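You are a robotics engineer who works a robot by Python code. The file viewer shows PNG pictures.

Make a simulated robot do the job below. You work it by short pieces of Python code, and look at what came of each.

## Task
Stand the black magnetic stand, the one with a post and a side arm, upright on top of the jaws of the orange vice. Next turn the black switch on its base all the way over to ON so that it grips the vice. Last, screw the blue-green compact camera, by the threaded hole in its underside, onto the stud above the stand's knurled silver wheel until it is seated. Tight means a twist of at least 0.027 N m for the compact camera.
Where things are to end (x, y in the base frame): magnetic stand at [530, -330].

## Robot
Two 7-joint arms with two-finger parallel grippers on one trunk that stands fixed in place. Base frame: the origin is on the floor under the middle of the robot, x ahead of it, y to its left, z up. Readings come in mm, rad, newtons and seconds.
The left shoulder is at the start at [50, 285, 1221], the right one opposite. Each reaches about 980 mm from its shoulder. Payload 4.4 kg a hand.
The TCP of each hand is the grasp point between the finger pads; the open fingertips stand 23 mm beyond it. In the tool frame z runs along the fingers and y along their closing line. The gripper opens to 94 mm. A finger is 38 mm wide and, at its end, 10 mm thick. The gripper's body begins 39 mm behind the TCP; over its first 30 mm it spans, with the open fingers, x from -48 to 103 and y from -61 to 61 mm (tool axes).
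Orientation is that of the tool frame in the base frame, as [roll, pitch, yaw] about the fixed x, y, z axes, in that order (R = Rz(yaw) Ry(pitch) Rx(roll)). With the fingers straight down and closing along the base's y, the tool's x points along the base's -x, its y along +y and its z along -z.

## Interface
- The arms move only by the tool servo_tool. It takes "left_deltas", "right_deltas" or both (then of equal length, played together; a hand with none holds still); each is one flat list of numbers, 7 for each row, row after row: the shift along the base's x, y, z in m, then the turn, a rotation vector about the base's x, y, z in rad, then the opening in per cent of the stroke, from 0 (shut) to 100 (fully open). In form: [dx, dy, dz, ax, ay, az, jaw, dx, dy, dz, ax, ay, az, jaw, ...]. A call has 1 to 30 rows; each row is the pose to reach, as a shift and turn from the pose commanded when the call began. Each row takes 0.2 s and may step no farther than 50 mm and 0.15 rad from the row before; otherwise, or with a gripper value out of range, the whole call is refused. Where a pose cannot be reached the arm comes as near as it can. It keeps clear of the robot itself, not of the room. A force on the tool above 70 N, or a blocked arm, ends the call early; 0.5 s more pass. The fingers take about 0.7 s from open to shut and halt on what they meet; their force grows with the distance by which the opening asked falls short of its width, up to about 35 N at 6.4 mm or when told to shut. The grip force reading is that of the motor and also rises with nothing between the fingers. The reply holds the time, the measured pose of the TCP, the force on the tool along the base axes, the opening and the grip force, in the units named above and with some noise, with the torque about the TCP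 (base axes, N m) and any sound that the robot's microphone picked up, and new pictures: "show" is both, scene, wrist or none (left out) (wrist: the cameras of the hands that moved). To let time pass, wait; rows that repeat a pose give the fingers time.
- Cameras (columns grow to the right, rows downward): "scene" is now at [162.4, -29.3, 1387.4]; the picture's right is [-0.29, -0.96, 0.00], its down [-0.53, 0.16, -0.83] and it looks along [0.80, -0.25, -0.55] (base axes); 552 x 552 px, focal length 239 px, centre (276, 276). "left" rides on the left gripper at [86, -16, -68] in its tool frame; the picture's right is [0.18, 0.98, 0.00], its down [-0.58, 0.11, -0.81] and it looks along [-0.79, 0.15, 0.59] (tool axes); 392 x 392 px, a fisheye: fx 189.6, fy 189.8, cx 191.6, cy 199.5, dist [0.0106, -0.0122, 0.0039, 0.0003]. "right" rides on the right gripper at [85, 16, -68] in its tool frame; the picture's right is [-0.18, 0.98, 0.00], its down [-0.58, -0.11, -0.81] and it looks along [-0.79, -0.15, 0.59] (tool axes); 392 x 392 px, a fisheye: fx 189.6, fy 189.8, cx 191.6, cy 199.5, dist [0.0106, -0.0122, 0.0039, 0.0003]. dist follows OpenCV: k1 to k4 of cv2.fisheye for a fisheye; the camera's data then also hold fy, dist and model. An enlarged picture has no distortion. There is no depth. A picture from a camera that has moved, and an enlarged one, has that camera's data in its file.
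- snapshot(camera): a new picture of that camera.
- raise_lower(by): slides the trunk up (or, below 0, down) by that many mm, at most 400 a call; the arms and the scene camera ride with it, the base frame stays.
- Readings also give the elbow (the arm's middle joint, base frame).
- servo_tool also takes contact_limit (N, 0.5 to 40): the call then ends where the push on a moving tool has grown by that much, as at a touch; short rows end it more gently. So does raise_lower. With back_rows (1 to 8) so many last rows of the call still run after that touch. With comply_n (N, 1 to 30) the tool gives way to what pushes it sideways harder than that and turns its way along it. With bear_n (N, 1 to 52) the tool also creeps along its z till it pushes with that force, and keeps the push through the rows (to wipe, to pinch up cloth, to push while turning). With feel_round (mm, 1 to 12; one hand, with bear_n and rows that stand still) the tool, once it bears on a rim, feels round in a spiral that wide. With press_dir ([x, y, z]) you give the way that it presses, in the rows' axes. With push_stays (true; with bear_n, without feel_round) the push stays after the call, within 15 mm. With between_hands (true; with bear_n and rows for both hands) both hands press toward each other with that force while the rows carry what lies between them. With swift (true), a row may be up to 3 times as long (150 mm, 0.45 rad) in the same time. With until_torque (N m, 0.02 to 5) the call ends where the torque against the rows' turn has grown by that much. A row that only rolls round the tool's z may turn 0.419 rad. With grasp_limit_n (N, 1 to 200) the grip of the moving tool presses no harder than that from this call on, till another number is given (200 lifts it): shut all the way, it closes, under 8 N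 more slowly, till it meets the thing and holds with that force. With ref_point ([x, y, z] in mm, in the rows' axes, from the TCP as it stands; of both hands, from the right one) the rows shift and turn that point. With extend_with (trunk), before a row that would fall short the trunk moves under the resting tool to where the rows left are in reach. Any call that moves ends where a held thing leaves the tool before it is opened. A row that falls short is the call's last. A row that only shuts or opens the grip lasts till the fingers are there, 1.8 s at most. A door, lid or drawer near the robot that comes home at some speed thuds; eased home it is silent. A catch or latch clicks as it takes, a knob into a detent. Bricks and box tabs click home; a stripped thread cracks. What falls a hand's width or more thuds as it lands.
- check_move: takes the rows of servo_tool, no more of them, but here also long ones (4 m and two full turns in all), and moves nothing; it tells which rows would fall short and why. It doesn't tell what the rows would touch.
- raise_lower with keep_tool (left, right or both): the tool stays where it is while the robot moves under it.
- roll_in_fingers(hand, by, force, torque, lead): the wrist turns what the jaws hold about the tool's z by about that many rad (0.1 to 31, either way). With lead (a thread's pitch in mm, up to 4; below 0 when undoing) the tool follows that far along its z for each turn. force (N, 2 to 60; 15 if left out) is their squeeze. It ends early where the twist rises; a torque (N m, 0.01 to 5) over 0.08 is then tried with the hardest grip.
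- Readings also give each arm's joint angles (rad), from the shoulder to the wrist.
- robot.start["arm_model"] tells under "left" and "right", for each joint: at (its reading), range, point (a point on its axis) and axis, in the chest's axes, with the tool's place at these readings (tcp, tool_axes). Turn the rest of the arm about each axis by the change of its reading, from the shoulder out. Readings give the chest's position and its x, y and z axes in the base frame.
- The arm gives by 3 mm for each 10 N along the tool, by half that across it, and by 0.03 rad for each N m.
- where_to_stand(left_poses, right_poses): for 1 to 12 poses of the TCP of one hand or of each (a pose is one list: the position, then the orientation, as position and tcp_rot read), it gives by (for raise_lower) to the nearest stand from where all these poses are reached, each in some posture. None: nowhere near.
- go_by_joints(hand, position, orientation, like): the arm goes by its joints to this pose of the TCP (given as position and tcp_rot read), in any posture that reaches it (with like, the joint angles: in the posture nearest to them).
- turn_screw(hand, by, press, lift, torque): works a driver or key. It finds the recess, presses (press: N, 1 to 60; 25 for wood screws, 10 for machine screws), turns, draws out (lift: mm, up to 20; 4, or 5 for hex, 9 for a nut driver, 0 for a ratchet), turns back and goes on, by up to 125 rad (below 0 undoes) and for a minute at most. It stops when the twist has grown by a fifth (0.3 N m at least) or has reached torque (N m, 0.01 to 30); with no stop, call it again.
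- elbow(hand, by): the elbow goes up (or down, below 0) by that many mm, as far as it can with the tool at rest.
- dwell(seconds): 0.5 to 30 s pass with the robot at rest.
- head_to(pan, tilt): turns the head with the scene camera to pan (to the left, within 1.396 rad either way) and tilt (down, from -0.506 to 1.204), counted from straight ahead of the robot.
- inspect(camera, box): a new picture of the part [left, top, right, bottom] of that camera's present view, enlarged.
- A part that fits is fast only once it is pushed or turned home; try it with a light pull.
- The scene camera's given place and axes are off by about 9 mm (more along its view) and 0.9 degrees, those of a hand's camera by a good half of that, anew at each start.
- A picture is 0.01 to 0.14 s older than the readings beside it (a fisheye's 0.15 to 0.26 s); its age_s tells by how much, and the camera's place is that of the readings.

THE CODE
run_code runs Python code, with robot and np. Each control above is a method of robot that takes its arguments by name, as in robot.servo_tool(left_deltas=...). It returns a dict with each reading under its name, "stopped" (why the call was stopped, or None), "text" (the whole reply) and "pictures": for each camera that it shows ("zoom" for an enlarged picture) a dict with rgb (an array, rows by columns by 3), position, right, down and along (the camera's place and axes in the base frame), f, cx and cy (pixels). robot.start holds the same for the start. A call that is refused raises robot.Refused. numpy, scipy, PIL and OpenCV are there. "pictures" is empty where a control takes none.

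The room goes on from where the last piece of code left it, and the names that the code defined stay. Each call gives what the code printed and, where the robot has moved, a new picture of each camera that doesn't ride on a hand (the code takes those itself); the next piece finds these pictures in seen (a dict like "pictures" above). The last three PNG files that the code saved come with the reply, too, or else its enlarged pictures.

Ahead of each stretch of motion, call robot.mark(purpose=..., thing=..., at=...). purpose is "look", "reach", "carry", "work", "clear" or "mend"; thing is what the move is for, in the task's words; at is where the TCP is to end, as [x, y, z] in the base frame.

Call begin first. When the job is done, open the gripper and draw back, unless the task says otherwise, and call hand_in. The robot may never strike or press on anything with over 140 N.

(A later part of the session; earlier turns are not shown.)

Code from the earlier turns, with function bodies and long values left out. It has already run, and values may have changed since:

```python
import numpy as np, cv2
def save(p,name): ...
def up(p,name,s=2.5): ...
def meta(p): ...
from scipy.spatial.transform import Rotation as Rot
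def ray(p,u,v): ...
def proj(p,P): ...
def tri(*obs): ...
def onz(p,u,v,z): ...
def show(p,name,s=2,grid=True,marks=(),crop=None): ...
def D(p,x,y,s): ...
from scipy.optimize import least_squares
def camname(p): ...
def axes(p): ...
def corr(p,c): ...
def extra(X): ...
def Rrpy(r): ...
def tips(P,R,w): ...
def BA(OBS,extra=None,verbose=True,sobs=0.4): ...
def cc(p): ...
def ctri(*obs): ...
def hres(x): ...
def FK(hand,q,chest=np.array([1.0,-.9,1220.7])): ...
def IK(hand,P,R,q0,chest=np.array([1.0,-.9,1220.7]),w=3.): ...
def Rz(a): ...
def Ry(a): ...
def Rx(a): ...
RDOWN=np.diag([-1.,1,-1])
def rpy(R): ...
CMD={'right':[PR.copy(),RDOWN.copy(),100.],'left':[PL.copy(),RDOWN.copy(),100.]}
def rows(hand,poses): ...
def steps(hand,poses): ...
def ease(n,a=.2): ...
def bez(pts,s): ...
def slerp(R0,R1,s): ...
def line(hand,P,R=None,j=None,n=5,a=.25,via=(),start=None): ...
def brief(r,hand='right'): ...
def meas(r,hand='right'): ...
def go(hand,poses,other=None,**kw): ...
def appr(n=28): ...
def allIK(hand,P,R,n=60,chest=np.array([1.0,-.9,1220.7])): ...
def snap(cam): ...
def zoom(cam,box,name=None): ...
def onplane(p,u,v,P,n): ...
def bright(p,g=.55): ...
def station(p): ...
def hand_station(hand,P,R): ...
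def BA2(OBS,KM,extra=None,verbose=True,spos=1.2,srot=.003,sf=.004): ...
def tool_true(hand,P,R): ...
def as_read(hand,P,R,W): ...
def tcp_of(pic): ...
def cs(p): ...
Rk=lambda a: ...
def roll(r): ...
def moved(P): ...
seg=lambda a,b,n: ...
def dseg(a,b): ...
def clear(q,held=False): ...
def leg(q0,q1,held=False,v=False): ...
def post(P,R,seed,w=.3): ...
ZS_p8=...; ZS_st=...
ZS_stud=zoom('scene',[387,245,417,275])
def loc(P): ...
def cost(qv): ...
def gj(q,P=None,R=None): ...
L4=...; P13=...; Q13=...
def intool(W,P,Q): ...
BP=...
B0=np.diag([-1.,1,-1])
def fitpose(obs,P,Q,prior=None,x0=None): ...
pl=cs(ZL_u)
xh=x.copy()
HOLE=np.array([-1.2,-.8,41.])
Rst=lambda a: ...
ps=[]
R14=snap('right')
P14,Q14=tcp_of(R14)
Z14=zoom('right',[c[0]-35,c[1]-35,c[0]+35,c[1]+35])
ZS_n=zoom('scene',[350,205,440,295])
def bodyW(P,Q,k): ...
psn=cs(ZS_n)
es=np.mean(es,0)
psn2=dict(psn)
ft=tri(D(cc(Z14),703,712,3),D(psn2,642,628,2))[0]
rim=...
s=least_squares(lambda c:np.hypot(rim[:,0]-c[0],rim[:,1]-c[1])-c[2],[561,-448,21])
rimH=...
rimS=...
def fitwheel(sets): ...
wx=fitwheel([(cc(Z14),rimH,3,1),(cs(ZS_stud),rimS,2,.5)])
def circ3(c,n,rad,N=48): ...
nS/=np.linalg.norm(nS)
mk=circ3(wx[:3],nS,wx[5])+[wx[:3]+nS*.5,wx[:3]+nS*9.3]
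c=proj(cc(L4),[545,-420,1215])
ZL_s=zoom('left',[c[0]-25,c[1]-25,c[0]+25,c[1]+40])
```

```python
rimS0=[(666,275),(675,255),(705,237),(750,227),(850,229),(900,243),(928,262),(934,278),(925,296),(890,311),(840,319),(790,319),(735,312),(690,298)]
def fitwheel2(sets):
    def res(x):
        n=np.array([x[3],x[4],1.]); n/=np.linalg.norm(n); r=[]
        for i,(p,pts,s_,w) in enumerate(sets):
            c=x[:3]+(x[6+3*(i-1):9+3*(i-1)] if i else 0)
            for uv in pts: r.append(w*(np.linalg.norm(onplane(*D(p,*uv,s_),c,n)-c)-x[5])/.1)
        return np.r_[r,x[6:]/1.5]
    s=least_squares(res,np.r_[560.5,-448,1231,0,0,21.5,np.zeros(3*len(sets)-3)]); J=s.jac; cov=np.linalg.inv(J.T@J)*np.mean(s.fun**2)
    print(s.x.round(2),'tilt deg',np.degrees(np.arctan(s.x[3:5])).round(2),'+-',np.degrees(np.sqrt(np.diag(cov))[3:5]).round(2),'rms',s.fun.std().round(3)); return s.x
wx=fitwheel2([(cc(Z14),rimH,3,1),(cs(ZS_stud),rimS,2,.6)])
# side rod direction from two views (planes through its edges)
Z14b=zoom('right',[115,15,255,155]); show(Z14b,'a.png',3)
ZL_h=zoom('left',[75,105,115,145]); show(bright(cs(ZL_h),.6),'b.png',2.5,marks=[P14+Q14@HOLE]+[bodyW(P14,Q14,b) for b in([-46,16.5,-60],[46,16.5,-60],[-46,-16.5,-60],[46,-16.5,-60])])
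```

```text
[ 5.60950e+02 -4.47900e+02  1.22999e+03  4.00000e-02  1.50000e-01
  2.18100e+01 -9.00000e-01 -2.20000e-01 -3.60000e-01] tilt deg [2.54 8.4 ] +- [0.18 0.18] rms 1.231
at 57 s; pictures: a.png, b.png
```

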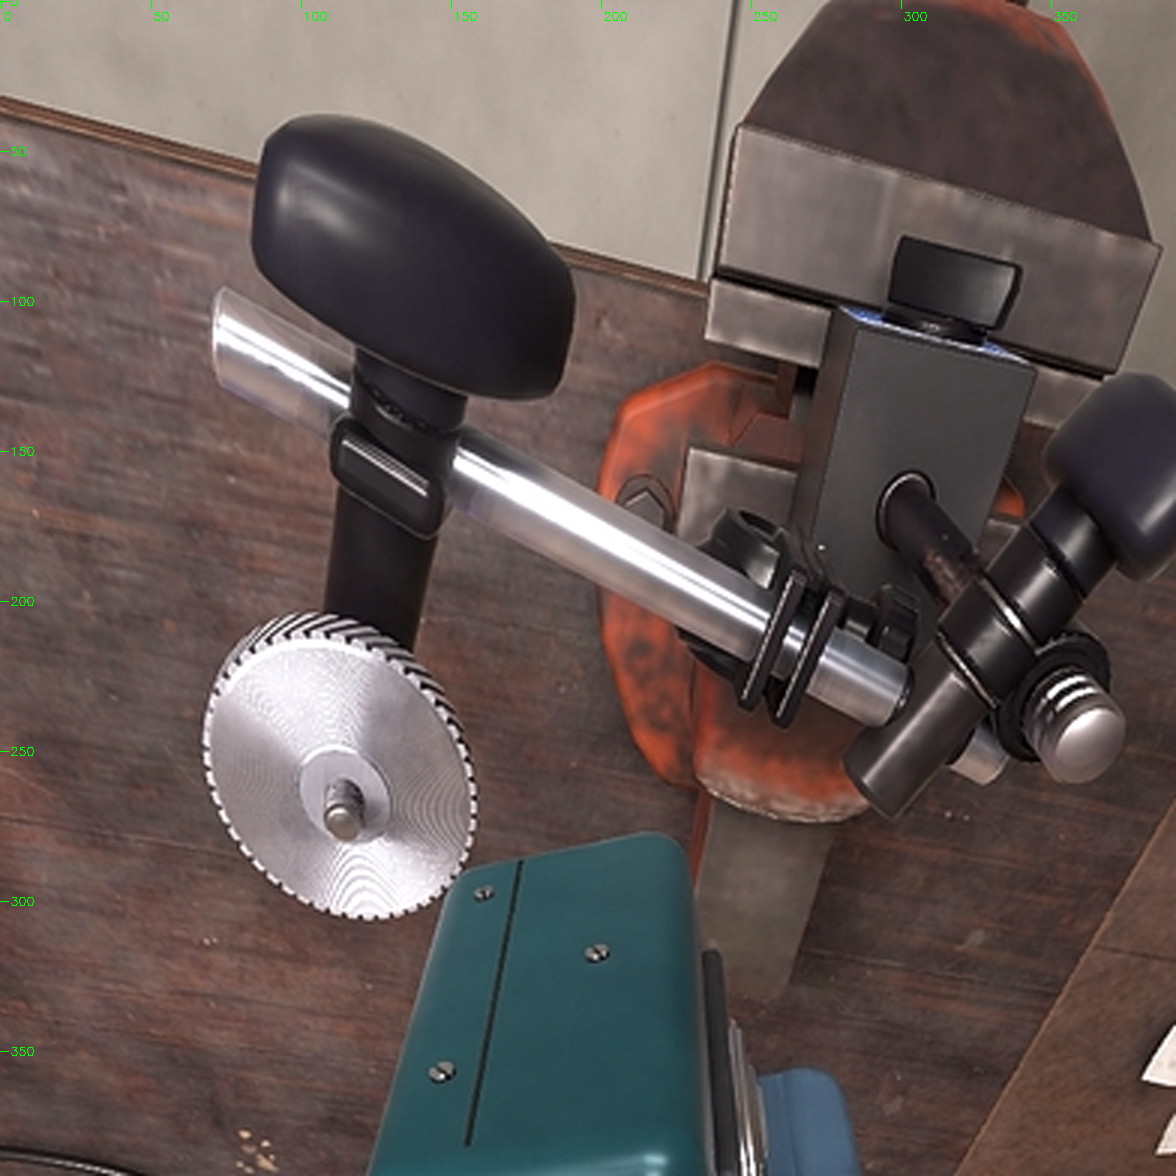

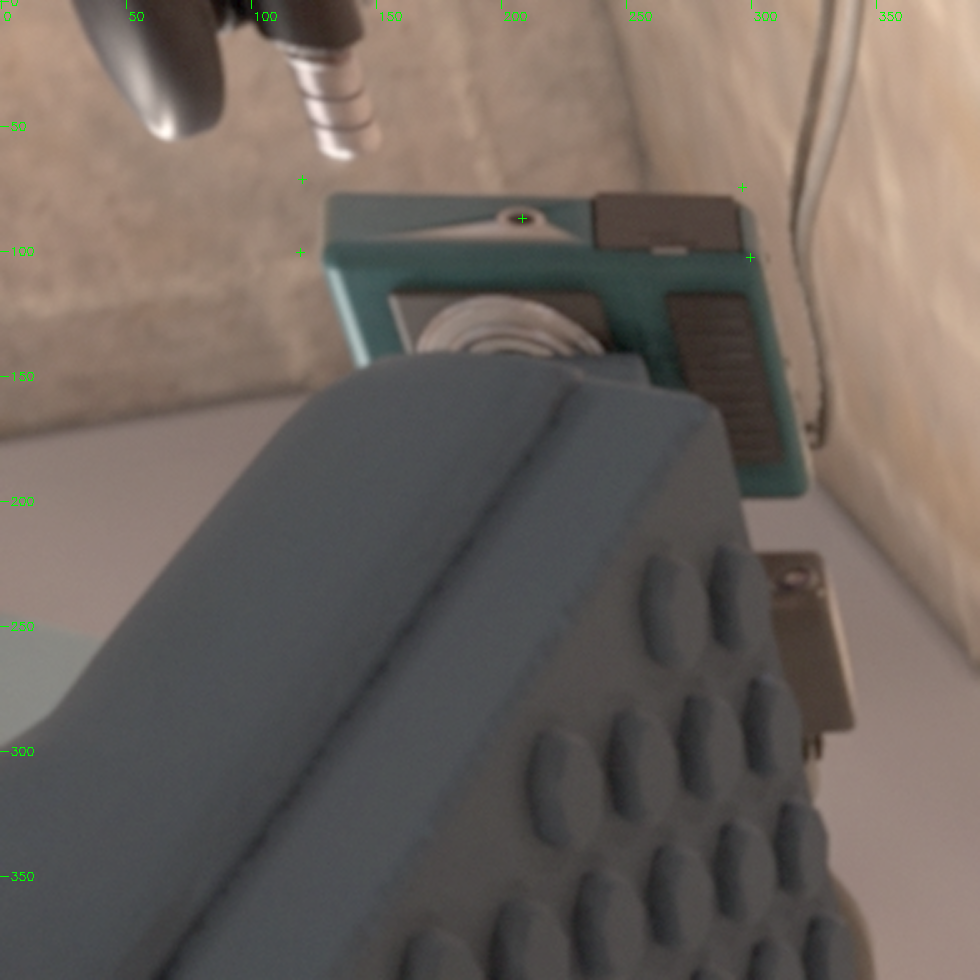

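```python
Rb=Q14@Rot.from_rotvec(xh[3:6]).as_matrix()@B0; Tb=P14+Q14@xh[:3]
pl2=cs(ZL_h)
for k,uv in {'hole':(520,218),'ringL':(494,218),'ringR':(546,218),'door in front':(596,250),'door in rear':(596,194),'door out front':(742,252),'door out rear':(738,198),'endL':(327,220),'endR':(757,225)}.items():
    W=onplane(*D(pl2,*uv,2.5),Tb+Rb@[0,0,-60.5],Rb[:,2]); print(k,(Rb.T@(W-Tb)).round(1))
Rb13=Q13@Rot.from_rotvec(xh[3:6]).as_matrix()@B0; Tb13=P13+Q13@xh[:3]
for k,uv in {'hole':(625,607),'door in front':(669,535),'door in rear':(478,552),'door out front':(592,410),'door out rear':(404,425)}.items():
    W=onplane(*D(pl,*uv,3),Tb13+xh[6:9]+Rb13@[0,0,-60.5],Rb13[:,2])-xh[6:9]; print('first view',k,(Rb13.T@(W-Tb13)).round(1))
def plane_of(p,s_,a,b):
    n=np.cross(ray(*D(p,*a,s_))[1],ray(*D(p,*b,s_))[1]); return n/np.linalg.norm(n)
h=plane_of(cc(Z14b),3,(228,287),(905,664))+plane_of(cc(Z14b),3,(218,378),(882,727))
s2=plane_of(cs(ZS_st),2,(225,547),(720,529))+plane_of(cs(ZS_st),2,(270,609),(700,594))
d=np.cross(h,s2); d/=np.linalg.norm(d); d*=np.sign(d[2]); print('rod',d.round(3),'slope',np.degrees(np.arcsin(d[2])),'az',np.degrees(np.arctan2(d[1],d[0])))
nS=np.array([wx[3],wx[4],1.]); nS/=np.linalg.norm(nS); print(nS,np.degrees(np.arcsin(nS@d)))
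ZL_h2=zoom('left',[85,110,105,130]); show(bright(ZL_h2,.6),'b.png',2.5)
```

```text
hole [ -1.7   0.9 -60.5]
ringL [ -7.    1.  -60.5]
ringR [  3.7   0.7 -60.5]
door in front [ 13.7  15.  -60.5]
door in rear [ 14.5 -10.9 -60.5]
door out front [ 44.4  15.1 -60.5]
door out rear [ 44.9 -10.2 -60.5]
endL [-40.7   3.1 -60.5]
endR [ 48.3   2.4 -60.5]
first view hole [ -1.3   1.  -60.5]
first view door in front [ 13.1  12.6 -60.5]
first view door in rear [ 12.7 -13.8 -60.5]
first view door out front [ 42.8  12.7 -60.5]
first view door out rear [ 41.9 -14.1 -60.5]
rod [0.211 0.977 0.014] slope 0.792765694057963 az 77.83095043082724
[0.04382386 0.14590467 0.98832753] 9.527676052134614
at 57 s; pictures: b.png
```

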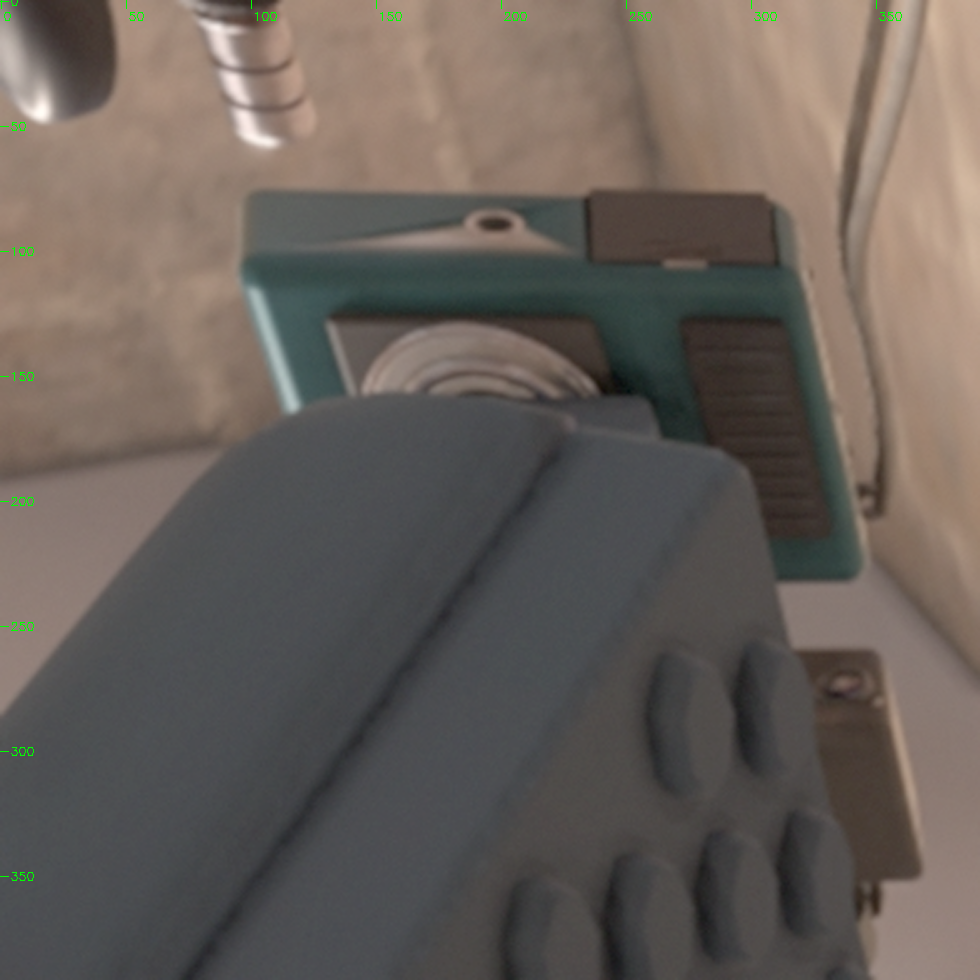

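```python
HOLE=np.array([1.1,-1.5,41.3])
nS=np.array([np.tan(np.radians(2.3)),np.tan(np.radians(8.45)),1.]); nS/=np.linalg.norm(nS)
STOP=np.array([560.6,-446.5,1241.0])
ax=np.cross([0,0,1],nS); Rtilt=Rot.from_rotvec(ax/np.linalg.norm(ax)*np.arccos(nS[2])).as_matrix()
Rin=Rot.from_rotvec(xh[3:6]).as_matrix()
def pose(th,h,hole=None,S=None):
    R=Rtilt@Rz(th)@RDOWN@Rin.T; return (STOP if S is None else S)+h*nS-R@(HOLE if hole is None else hole),R
def actual(n=3):
    T=[tcp_of(snap('right')) for _ in range(n)]; return np.mean([t[0] for t in T],0),Rot.from_matrix([t[1] for t in T]).mean().as_matrix()
Pa,Qa=actual(); CMD['right'][0]=Pa
Pt,Rt=pose(20,5); print(Pt)
ps=line('right',Pt,Rt,0,n=9,a=.35,via=(pose(20,42)[0],))
print(steps('right',ps))
allp=ps+[(*pose(20-a,0),0) for a in range(30,331,30)]
print(robot.check_move(right_deltas=rows('right',allp))['text'])
r=go('right',ps)
Pa,Qa=actual(); print('err',(Pa+Qa@HOLE-(Pt+Rt@HOLE)).round(2),np.degrees(Rot.from_matrix(Qa@Rt.T).as_rotvec()).round(2))
ZS_a=zoom('scene',[365,205,445,285]); show(cs(ZS_a),'a.png',2,marks=[STOP,STOP-9*nS,Pa+Qa@HOLE]+[bodyW(Pa,Qa,k) for k in('S1','S2','S3','rec')])
R15=snap('right'); show(cc(R15),'b.png',2.5)
```

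```text
[ 562.75201238 -438.13327191 1286.52602676]
(np.float64(11.2), 0.025)
right hand would fall short: row 15, 16, 17, 18, 19, 20 (row 15: joint 7 at its end (1 is at the shoulder); short by 1.0 mm and 2.967 rad; another posture of the arm reaches the last pose; with extend_with the robot looks for a place from which the rows are in reach)
t 59.5 stopped None
   right_position [561.9, -437.7, 1286.4]
   right_tcp_rot [-3.021, -0.081, -2.797]
   right_ft_force [0.8, -0.1, -2.2]
   right_wrist_torque [-0.01, 0.05, -0.01]
   right_grip_width 35.1
   right_grip_force 20.8
   right_joint angles [1.981, 1.094, -1.829, 1.789, -1.454, 1.752, -2.824]
   right_elbow [242.5, -647.9, 1416.4]
   right joints allow a turn about the tool's z of [5.76, -0.175]
err [-0.66  1.45  0.63] [0.19 0.14 0.07]
at 59 s; pictures: scene, a.png, b.png
```

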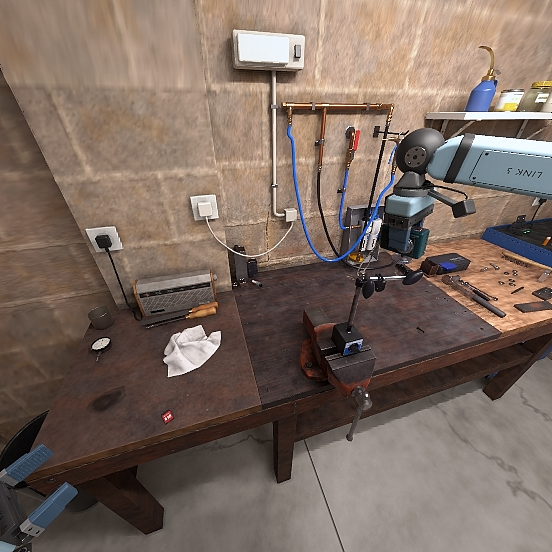

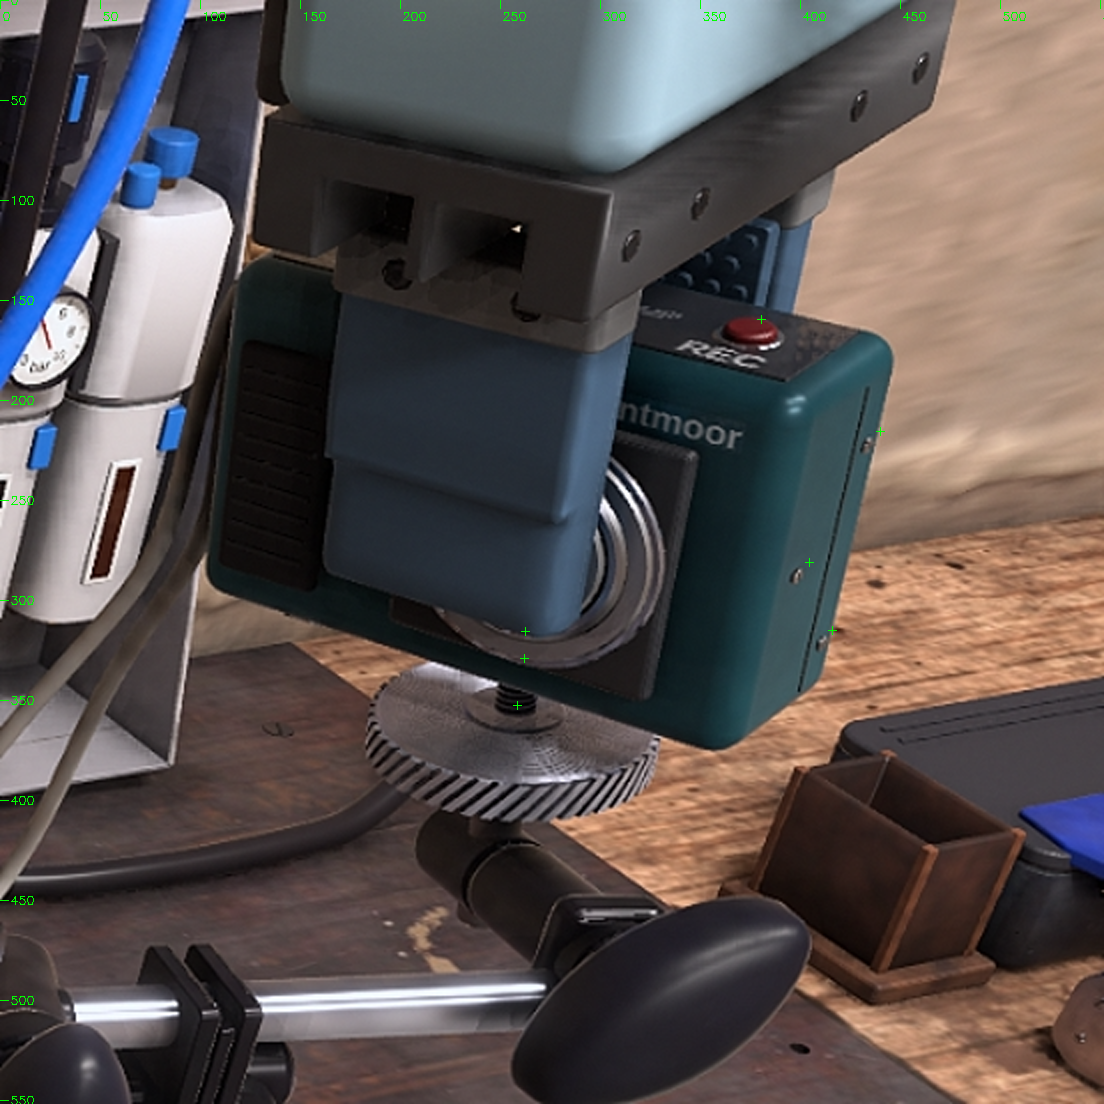

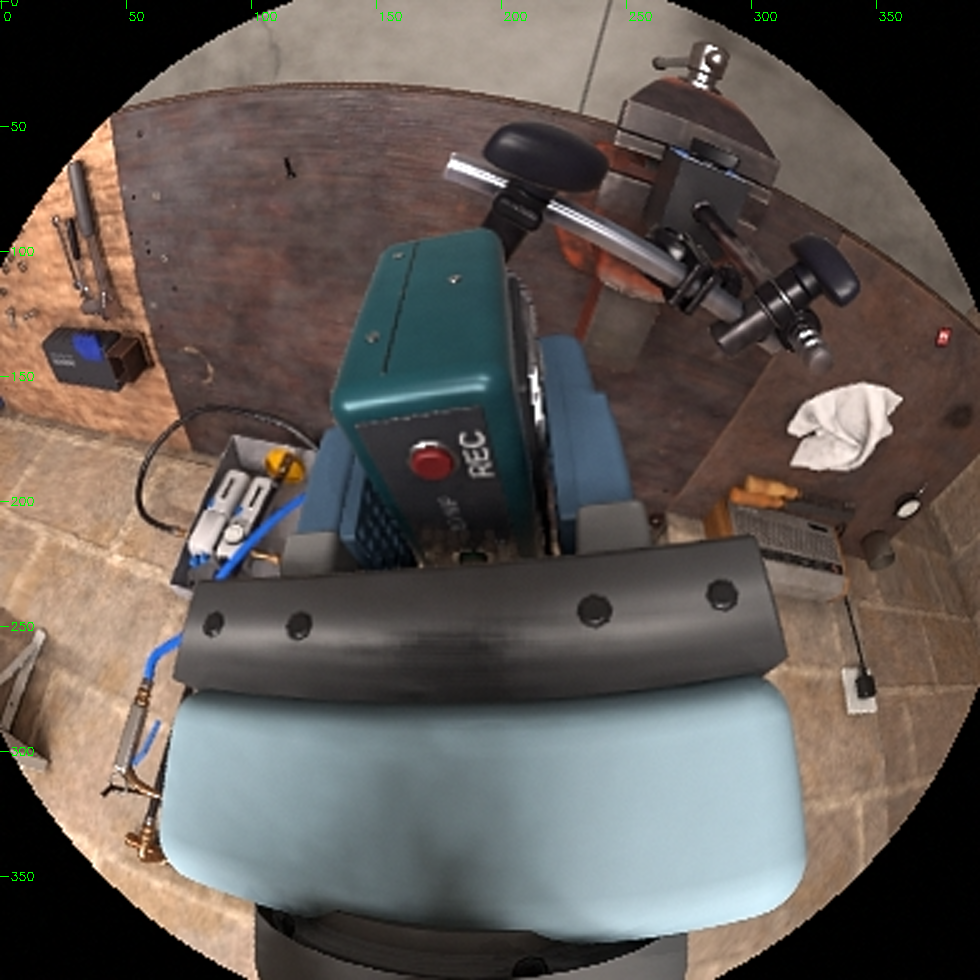

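```python
Z15=zoom('right',[175,45,255,145]); 
WC=STOP-10.3*nS
show(bright(cc(Z15),.6),'a.png',3,marks=circ3(WC,nS,21.8,72))
Z15b=zoom('right',[170,40,340,170]); show(cc(Z15b),'b.png',3)
ZS_b=zoom('scene',[385,225,435,275]); show(bright(ZS_b,.7),'c.png',2)
```

```text
at 59 s; pictures: a.png, b.png, c.png
```

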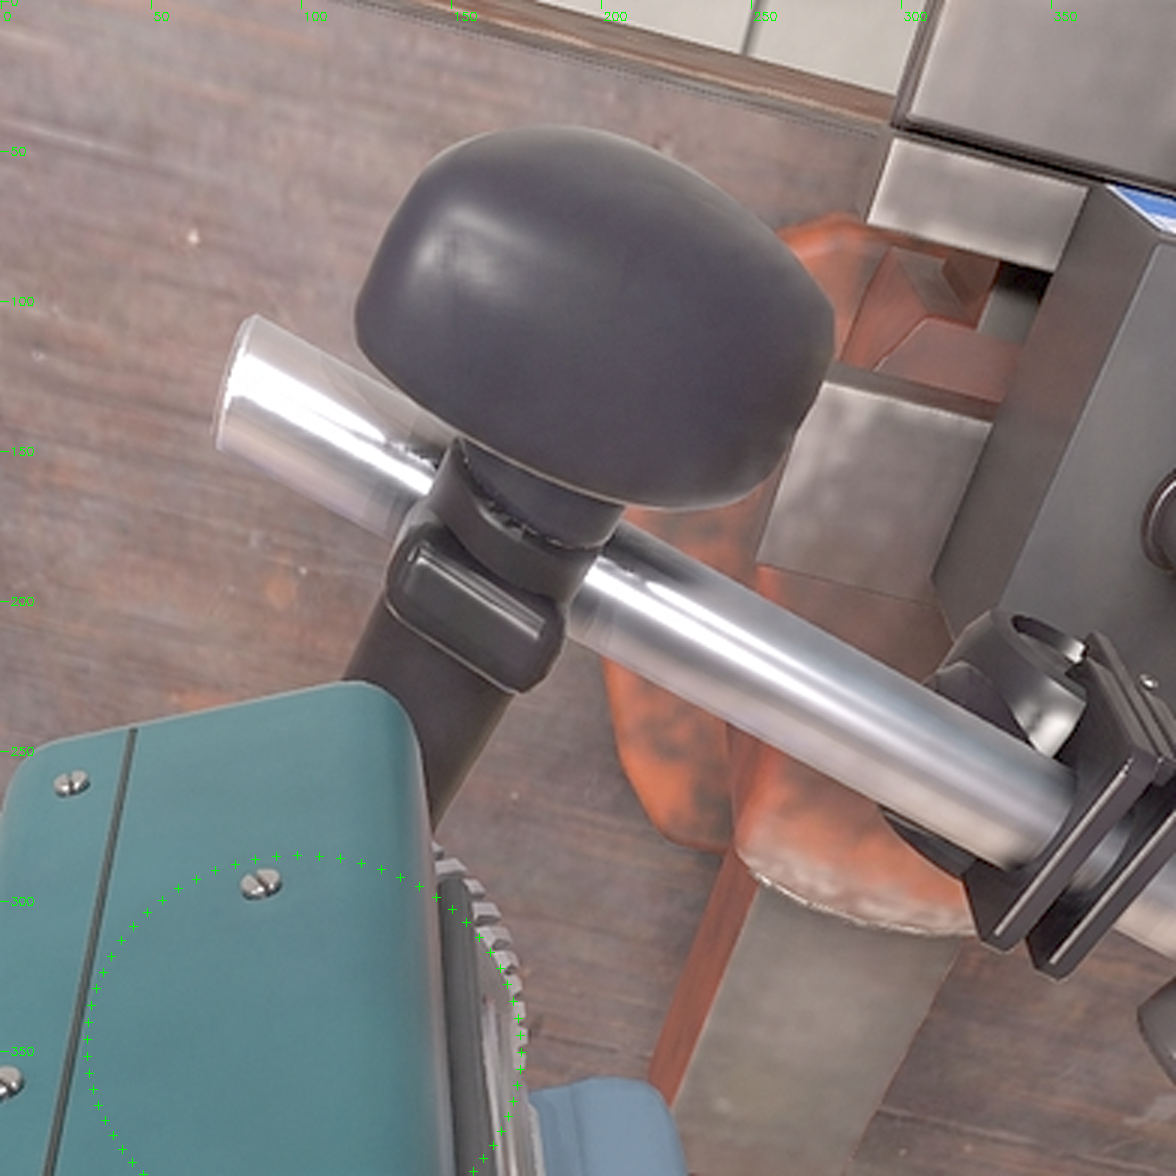

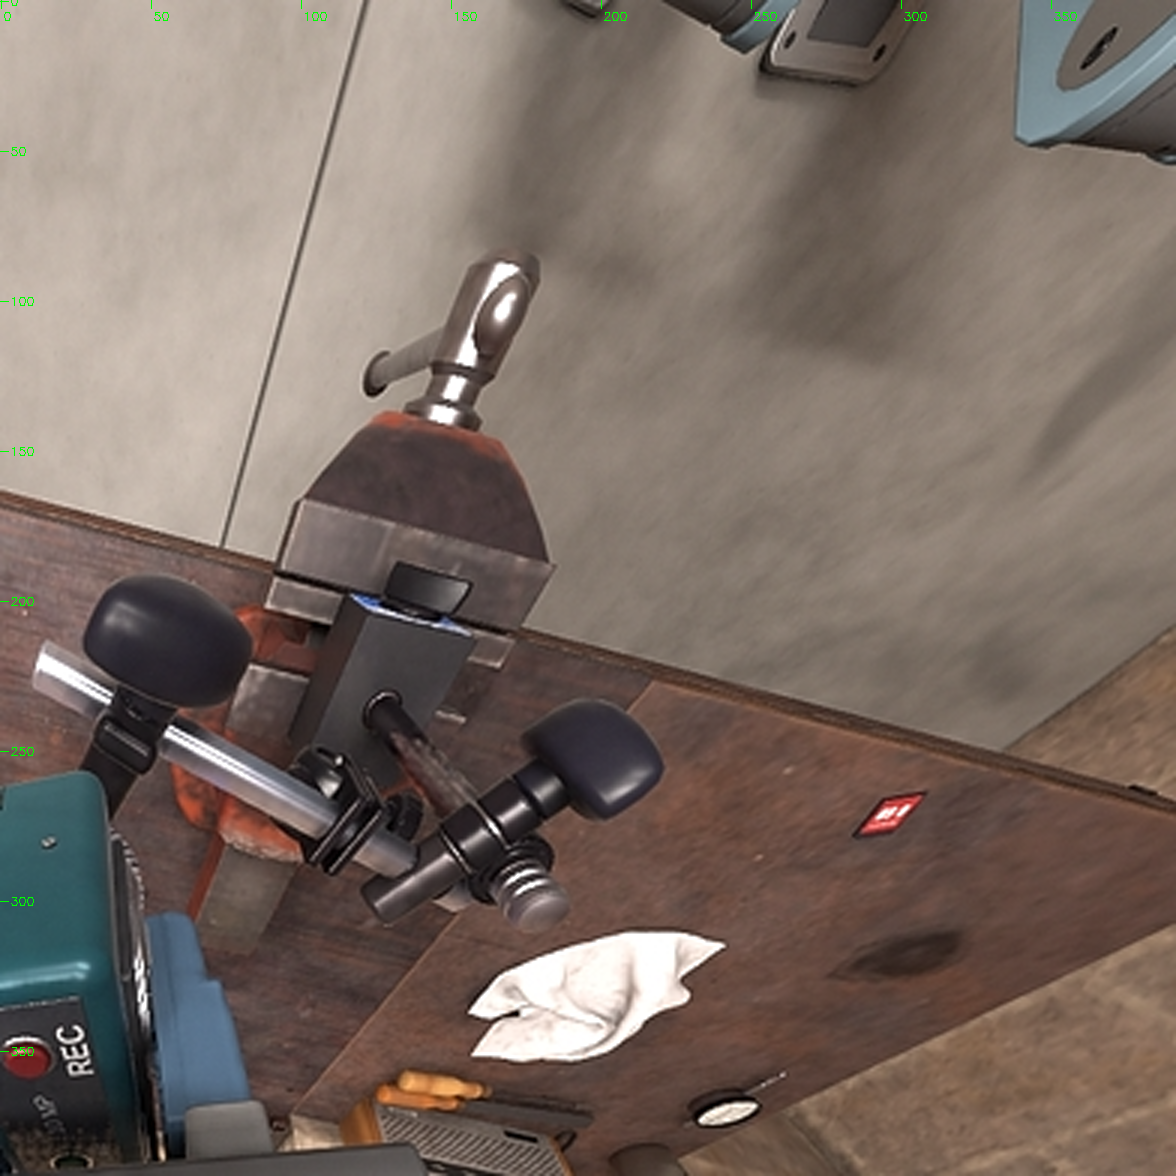

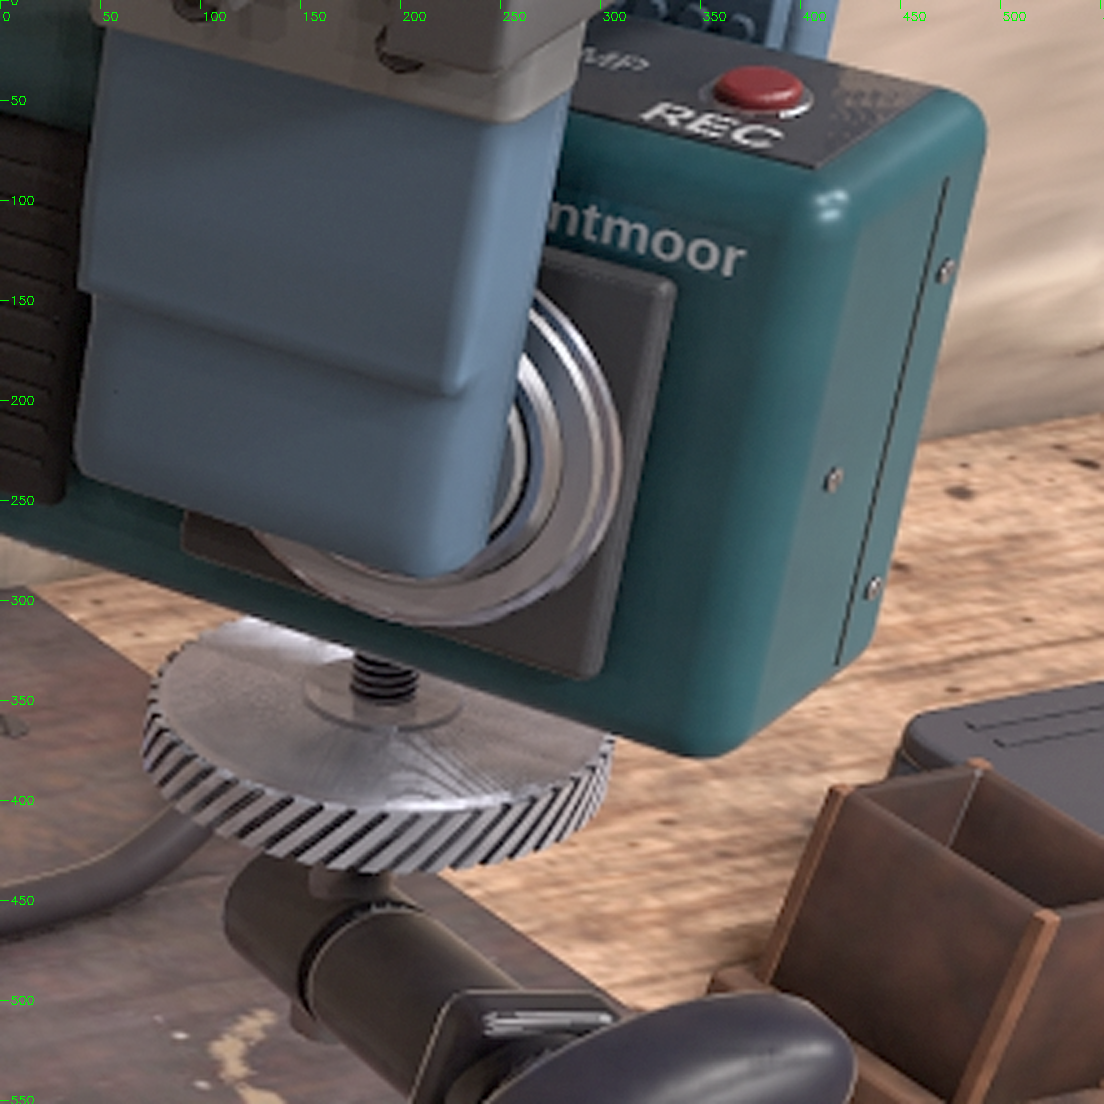

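```python
P15,Q15=tcp_of(Z15)
h14,h14b,h15=cc(Z14),cc(Z14b),cc(Z15); s14,s15,s15a=cs(ZS_n),cs(ZS_b),cs(ZS_a)
pts0={'foot':STOP-9.3*nS,'dot':np.array([522,-370,1180.]),'tipA':np.array([545,-375,1205.]),'tipB':np.array([546,-370,1205.]),'rodA':np.array([508,-467,1200.]),'rodB':np.array([518,-469,1200.])}
ob=[('foot','h14',D(h14,703,712,3)),('foot','s14',D(s14,642,628,2)),('foot','s15',D(s15,383,693,2)),
    ('dot','h14',D(h14b,820,547,3)),('dot','h15',D(h15,1148,682,3)),('dot','s14',D(s14,337,1023,2)),
    ('tipA','h14',D(h14b,748,711,3)),('tipA','h15',D(h15,1002,951,3)),('tipB','h14',D(h14b,785,726,3)),('tipB','h15',D(h15,1060,979,3)),
    ('rodA','h14',D(h14b,225,287,3)),('rodA','h15',D(h15,256,314,3)),('rodB','h14',D(h14b,215,376,3)),('rodB','h15',D(h15,217,447,3))]
bo=[(k,'s14',D(s14,*uv,2)) for k,uv in {'S3':(742,190),'S2':(667,302),'S1':(680,384),'rec':(653,66)}.items()]+[(k,'s15',D(s15,*uv,2)) for k,uv in {'S3':(946,269),'S2':(833,478),'S1':(874,588),'rec':(758,83),'tp FL':(816,167),'tp RL':(941,97)}.items()]
rim15=[(524,1060),(525,1035),(518,995),(505,965),(487,935)]
names=list(pts0); SN=['h14','h15','s14','s15']
def res(x):
    T={n:x[3*i:3*i+3] for i,n in enumerate(SN)}; db=x[12:15]; W=dict(zip(names,x[15:].reshape(-1,3))); r=[]
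    for k,sn,(p,u,v) in ob:
        o,d=ray(p,u,v); r+=list(np.cross(W[k]-o-T[sn],d)/.25)
    for k,sn,(p,u,v) in bo:
        P,Q,hn=(P14,Q14,'h14') if sn=='s14' else (P15,Q15,'h15')
        o,d=ray(p,u,v); r+=list(np.cross(bodyW(P,Q,k)+Q@db+T[hn]-o-T[sn],d)/.4)
    c=W['foot']-1.0*nS-T['h15']
    for uv in rim15[:3]: r.append((np.linalg.norm(onplane(*D(h15,*uv,3),c,nS)-c)-21.8)/.4)
    return np.r_[r,x[:6]/.9,x[6:12]/1.5,db/.5]
s=least_squares(res,np.r_[np.zeros(15),np.array([pts0[k] for k in names]).ravel()]); x=s.x
print(s.cost,x[:15].reshape(-1,3).round(2)); foot=x[15:18]; hole=P15+x[3:6]+Q15@(HOLE+x[12:15])
e=hole-foot; print('foot',foot.round(2),'hole-foot along',e@nS,'lateral',(e-(e@nS)*nS).round(2))
elat=e-(e@nS)*nS; hgap=e@nS-9.0
```

```text
10.238717060799333 [[-0.9   0.37  0.13]
 [ 0.66  0.24 -0.53]
 [ 0.2  -1.13  0.29]
 [ 0.48 -0.58  0.83]
 [-0.02  0.44  0.49]]
foot [ 559.41 -447.4  1232.72] hole-foot along 13.218345609086247 lateral [ 0.71  1.73 -0.29]
at 59 s; pictures: none, as the robot has not moved
```

```python
SC=STOP+5*nS-elat-hgap*nS; print(SC)
ps=[(*pose(20,h,S=SC),0) for h in [3.2,2.2,1.4]+list(np.arange(.7,-5.1,-.7))]
r=go('right',ps,contact_limit=3)
def state(r=None):
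    Pa,Qa=actual(1); e=Pa+Qa@HOLE-STOP; print('hole h',round(e@nS,2),'lat',(e-(e@nS)*nS).round(2))
    if r is not None:
        P,Q=meas(r); e=P+Q@HOLE-STOP; print('  reading h',round(e@nS,2),'lat',(e-(e@nS)*nS).round(2),'yaw',np.degrees(Rot.from_matrix(Rtilt.T@Q@Rin@RDOWN.T).as_rotvec()).round(2))
state(r)
ZS_d=zoom('scene',[385,225,435,275]); show(bright(ZS_d,.7),'c.png',2)
```

```text
[ 559.92095766 -448.11693645 1242.05833972]
t 60.8 stopped stopped in row 4 (right hand): the force on the tool changed by as much as was asked; the commanded pose now lies on the row's line, as far along as the tool got
   right_position [560.7, -439.2, 1283.9]
   right_tcp_rot [-3.021, -0.081, -2.797]
   right_ft_force [0.0, 0.1, -1.8]
   right_wrist_torque [-0.03, 0.01, 0.01]
   right_grip_width 35.1
   right_grip_force 20.9
   right_joint angles [1.977, 1.101, -1.829, 1.792, -1.457, 1.751, -2.826]
   right_elbow [243.6, -652.7, 1414.4]
   right joints allow a turn about the tool's z of [5.76, -0.175]
   stopped in row 4 (right hand) the force on the tool changed by as much as was asked; the commanded pose now lies on the row's line, as far along as the tool got
hole h 2.3 lat [-2.08  0.24  0.05]
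  reading h 2.16 lat [-1.95 -0.58  0.16] yaw [ 1.00e-01 -1.00e-02  2.01e+01]
at 62 s; pictures: scene, c.png
```

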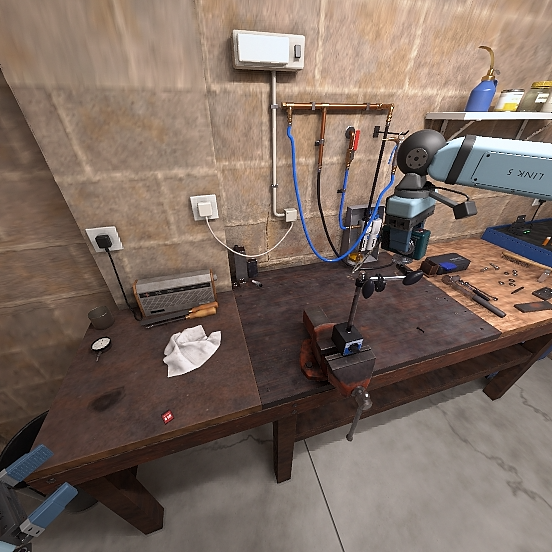

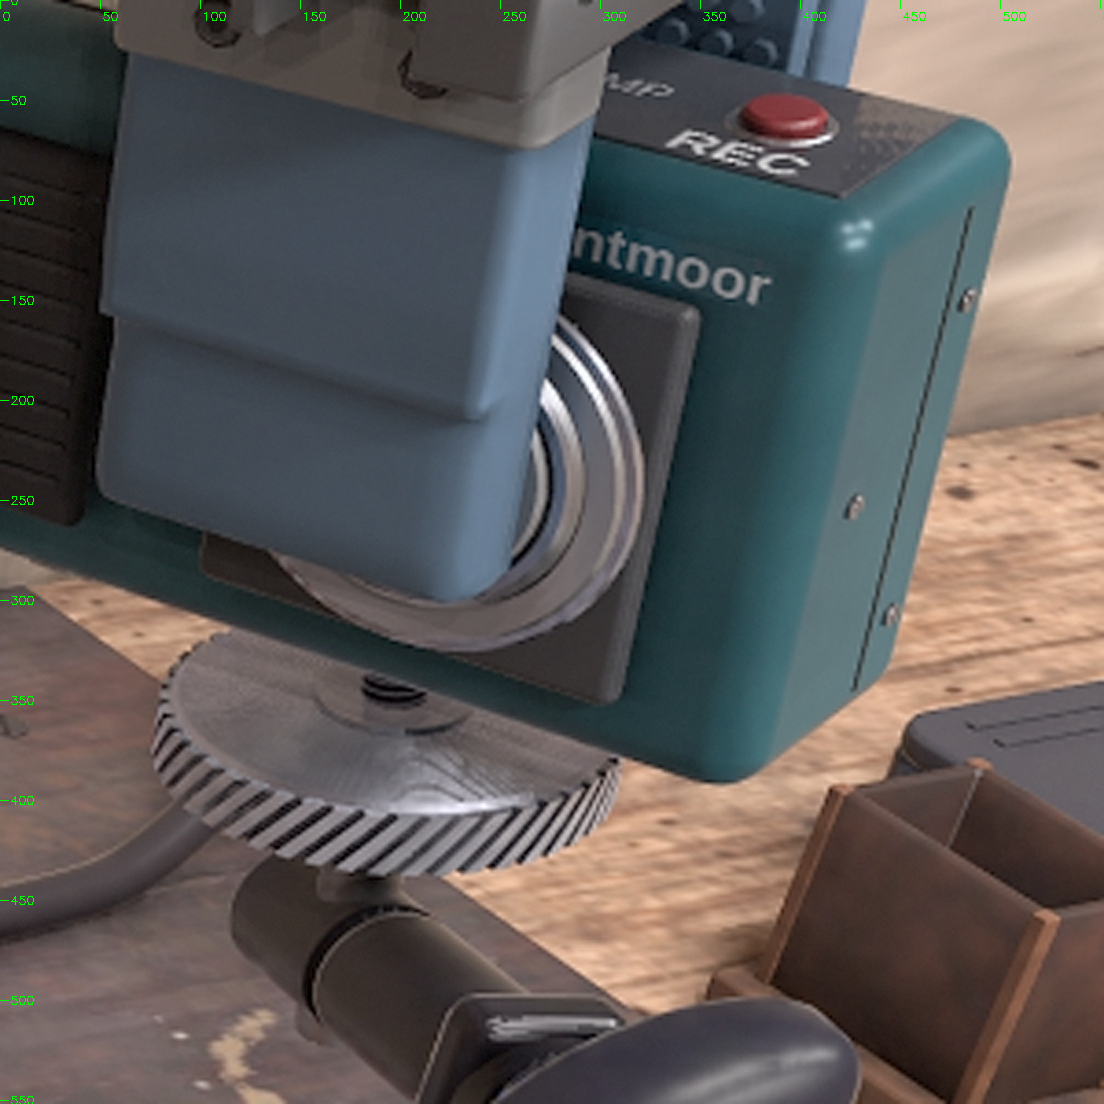

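```python
ZS_p9=zoom('scene',[325,318,385,378]); show(bright(ZS_p9,.7),'a.png',2)
ZS_st2=zoom('scene',[355,240,430,315]); show(ZS_st2,'b.png',2)
def shift(a,b,box,m=14):
    x0,y0,x1,y1=[v//2 for v in box]; A=cv2.cvtColor(a['rgb'],cv2.COLOR_RGB2GRAY).astype(np.float32); B=cv2.cvtColor(b['rgb'],cv2.COLOR_RGB2GRAY).astype(np.float32)
    T=A[y0:y1,x0:x1]; xa,ya=max(0,x0-m),max(0,y0-m); S=B[ya:y1+m,xa:x1+m]; c=cv2.matchTemplate(S,T,cv2.TM_CCOEFF_NORMED); _,mx,_,(i,j)=cv2.minMaxLoc(c)
    def sub(l,m_,r_): return .5*(l-r_)/(l-2*m_+r_)
    di=sub(*c[j,i-1:i+2]) if 0<i<c.shape[1]-1 else 0; dj=sub(*c[j-1:j+2,i]) if 0<j<c.shape[0]-1 else 0
    return np.round([i+di+xa-x0,j+dj+ya-y0,mx],2)
for k,b in {'label':(350,400,690,690),'base top':(150,120,500,300),'jaw R':(720,490,950,770),'jaw L':(30,700,300,1000)}.items(): print(k,shift(ZS_p8,ZS_p9,b))
for k,b in {'post top':(50,450,160,600),'knob1':(90,600,290,880),'fine':(290,500,450,780),'knob2':(690,450,1010,680),'wheel':(540,300,850,375),'bg box':(930,300,1070,450),'bg bowl':(30,180,200,340)}.items(): print(k,shift(ZS_st,ZS_st2,b))
print('prev->now'); 
for k,b in {'wheel':(150,780,600,880),'bg':(760,760,1060,1000),'clamp':(400,980,640,1070)}.items(): print(k,shift(ZS_b,ZS_d,b))
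```

```text
label [ 1.09 -3.89  0.98]
base top [ 0.65 -4.01  0.96]
jaw R [ 1.45 -3.6   0.8 ]
jaw L [-0.34 -3.34  0.96]
post top [ 1.01 -4.63  0.77]
knob1 [ 0.63 -4.21  0.98]
fine [ 2.02 -3.46  0.94]
knob2 [ 2.73 -2.82  0.89]
wheel [ 5.25 -3.63  0.63]
bg box [ 0.92 -2.22  0.99]
bg bowl [ 0.47 -2.3   0.93]
prev->now
wheel [5.1  1.13 0.93]
bg [-0.    0.06  1.  ]
clamp [2.41 1.92 0.97]
at 66 s; pictures: a.png, b.png
```

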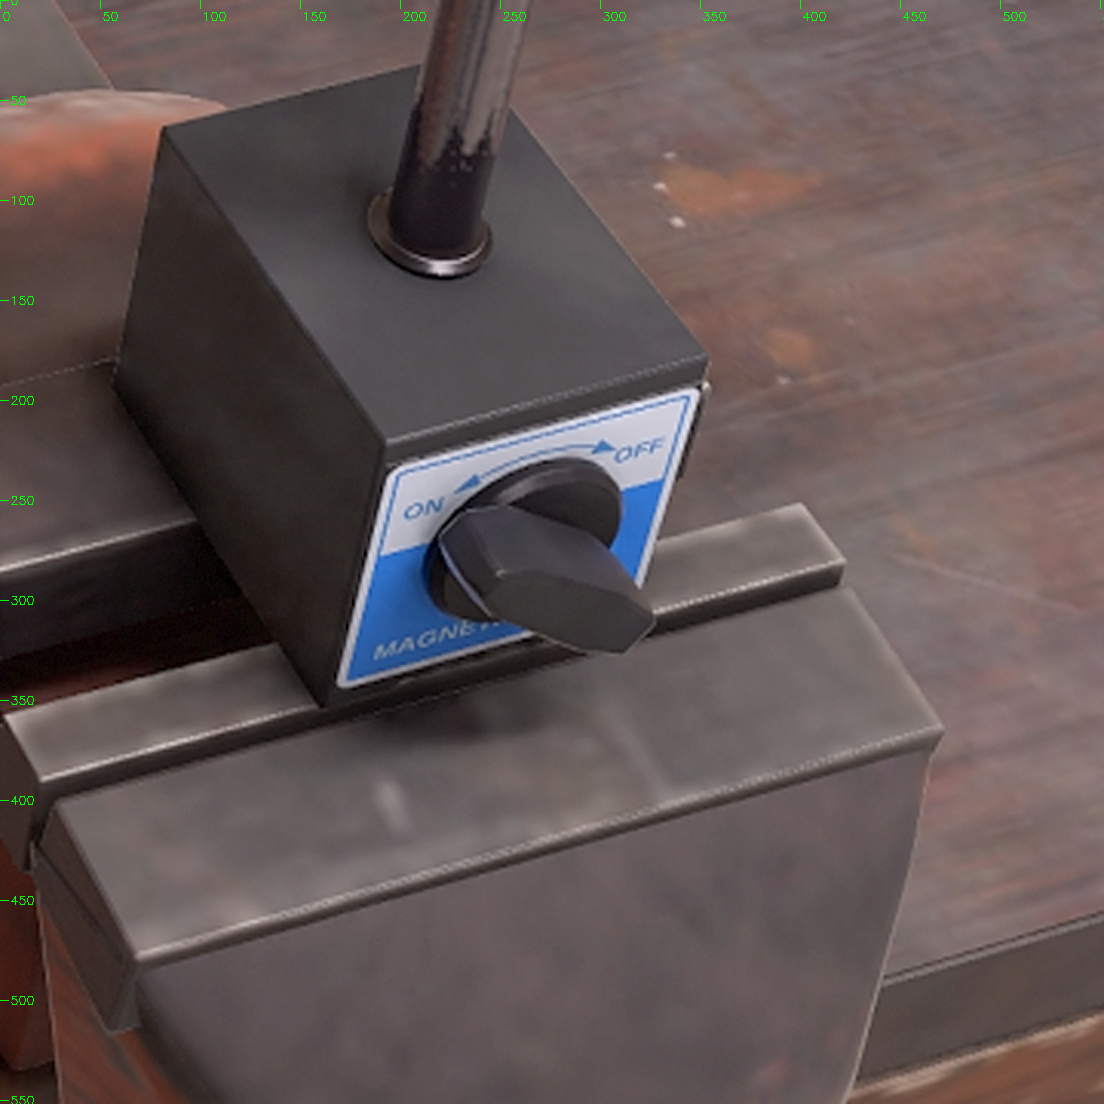

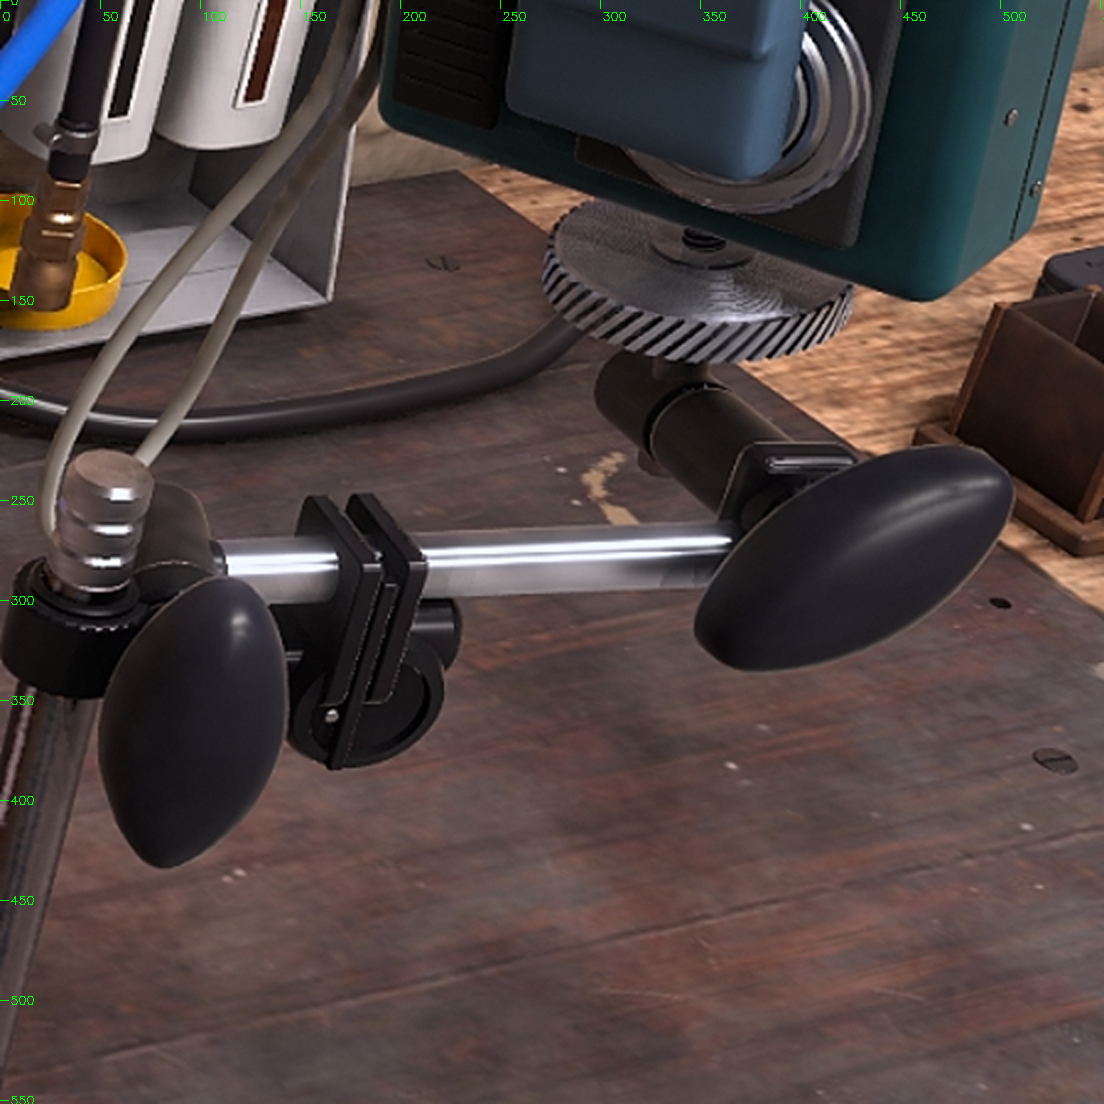

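```python
r=robot.dwell(seconds=0.6); brief(r); state(r)
Z16=zoom('right',[175,45,255,145]); P16,Q16=tcp_of(Z16)
print('hand view shift of rod end / knob / plate (px of 392):')
def shift3(a,b,box,m=25): return shift(a,b,[v*2//3 for v in box],m)
for k,b in {'rod end':(200,290,340,470),'clamp':(380,470,600,700),'body':(30,720,330,950)}.items(): print(k,shift3(Z15,Z16,b))
show(bright(cc(Z16),.6),'a.png',3,marks=circ3(P16+Q16@HOLE-9.5*nS,nS,21.8,72))
ZS_e=zoom('scene',[385,225,435,275]); p=cs(ZS_e)
es=[]
for k,uv in {'S3':(968,298),'S2':(855,507),'S1':(892,614),'rec':(783,112)}.items():
    o,d=ray(*D(p,*uv,2)); W=bodyW(P16,Q16,k); es.append(W-(o+d*((W-o)@d)))
p2=dict(p); p2['position']=p['position']+np.mean(es,0); print(np.round(es,1))
hw=P16+Q16@HOLE
show(bright(p2,.7),'b.png',2,marks=[hw-t*nS for t in (0,3,6,9,12)])
```

```text
t 66.4 stopped None
   left_mean force [-0.08, -0.17, 0.33]
   right_position [560.7, -439.2, 1283.9]
   right_tcp_rot [-3.023, -0.081, -2.797]
   right_ft_force [0.3, 0.2, -1.7]
   right_mean force [-0.08, -0.15, -1.62]
   right_wrist_torque [0.0, 0.04, 0.02]
   right_grip_width 35.1
   right_grip_force 20.8
   right_joint angles [1.977, 1.101, -1.829, 1.792, -1.457, 1.751, -2.826]
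   right_elbow [243.6, -652.7, 1414.4]
hole h 2.36 lat [-2.03  0.24  0.05]
  reading h 2.16 lat [-1.97 -0.5   0.15] yaw [2.10e-01 1.00e-02 2.01e+01]
hand view shift of rod end / knob / plate (px of 392):
rod end [5.85 9.12 0.99]
clamp [ 6.71 10.89  0.96]
body [-0.13  0.18  0.79]
[[ 0.  -0.6  1.3]
 [ 0.1 -0.7  1.4]
 [ 0.2 -0.6  1.4]
 [ 0.  -0.3  0.7]]
at 66 s; pictures: scene, a.png, b.png
```

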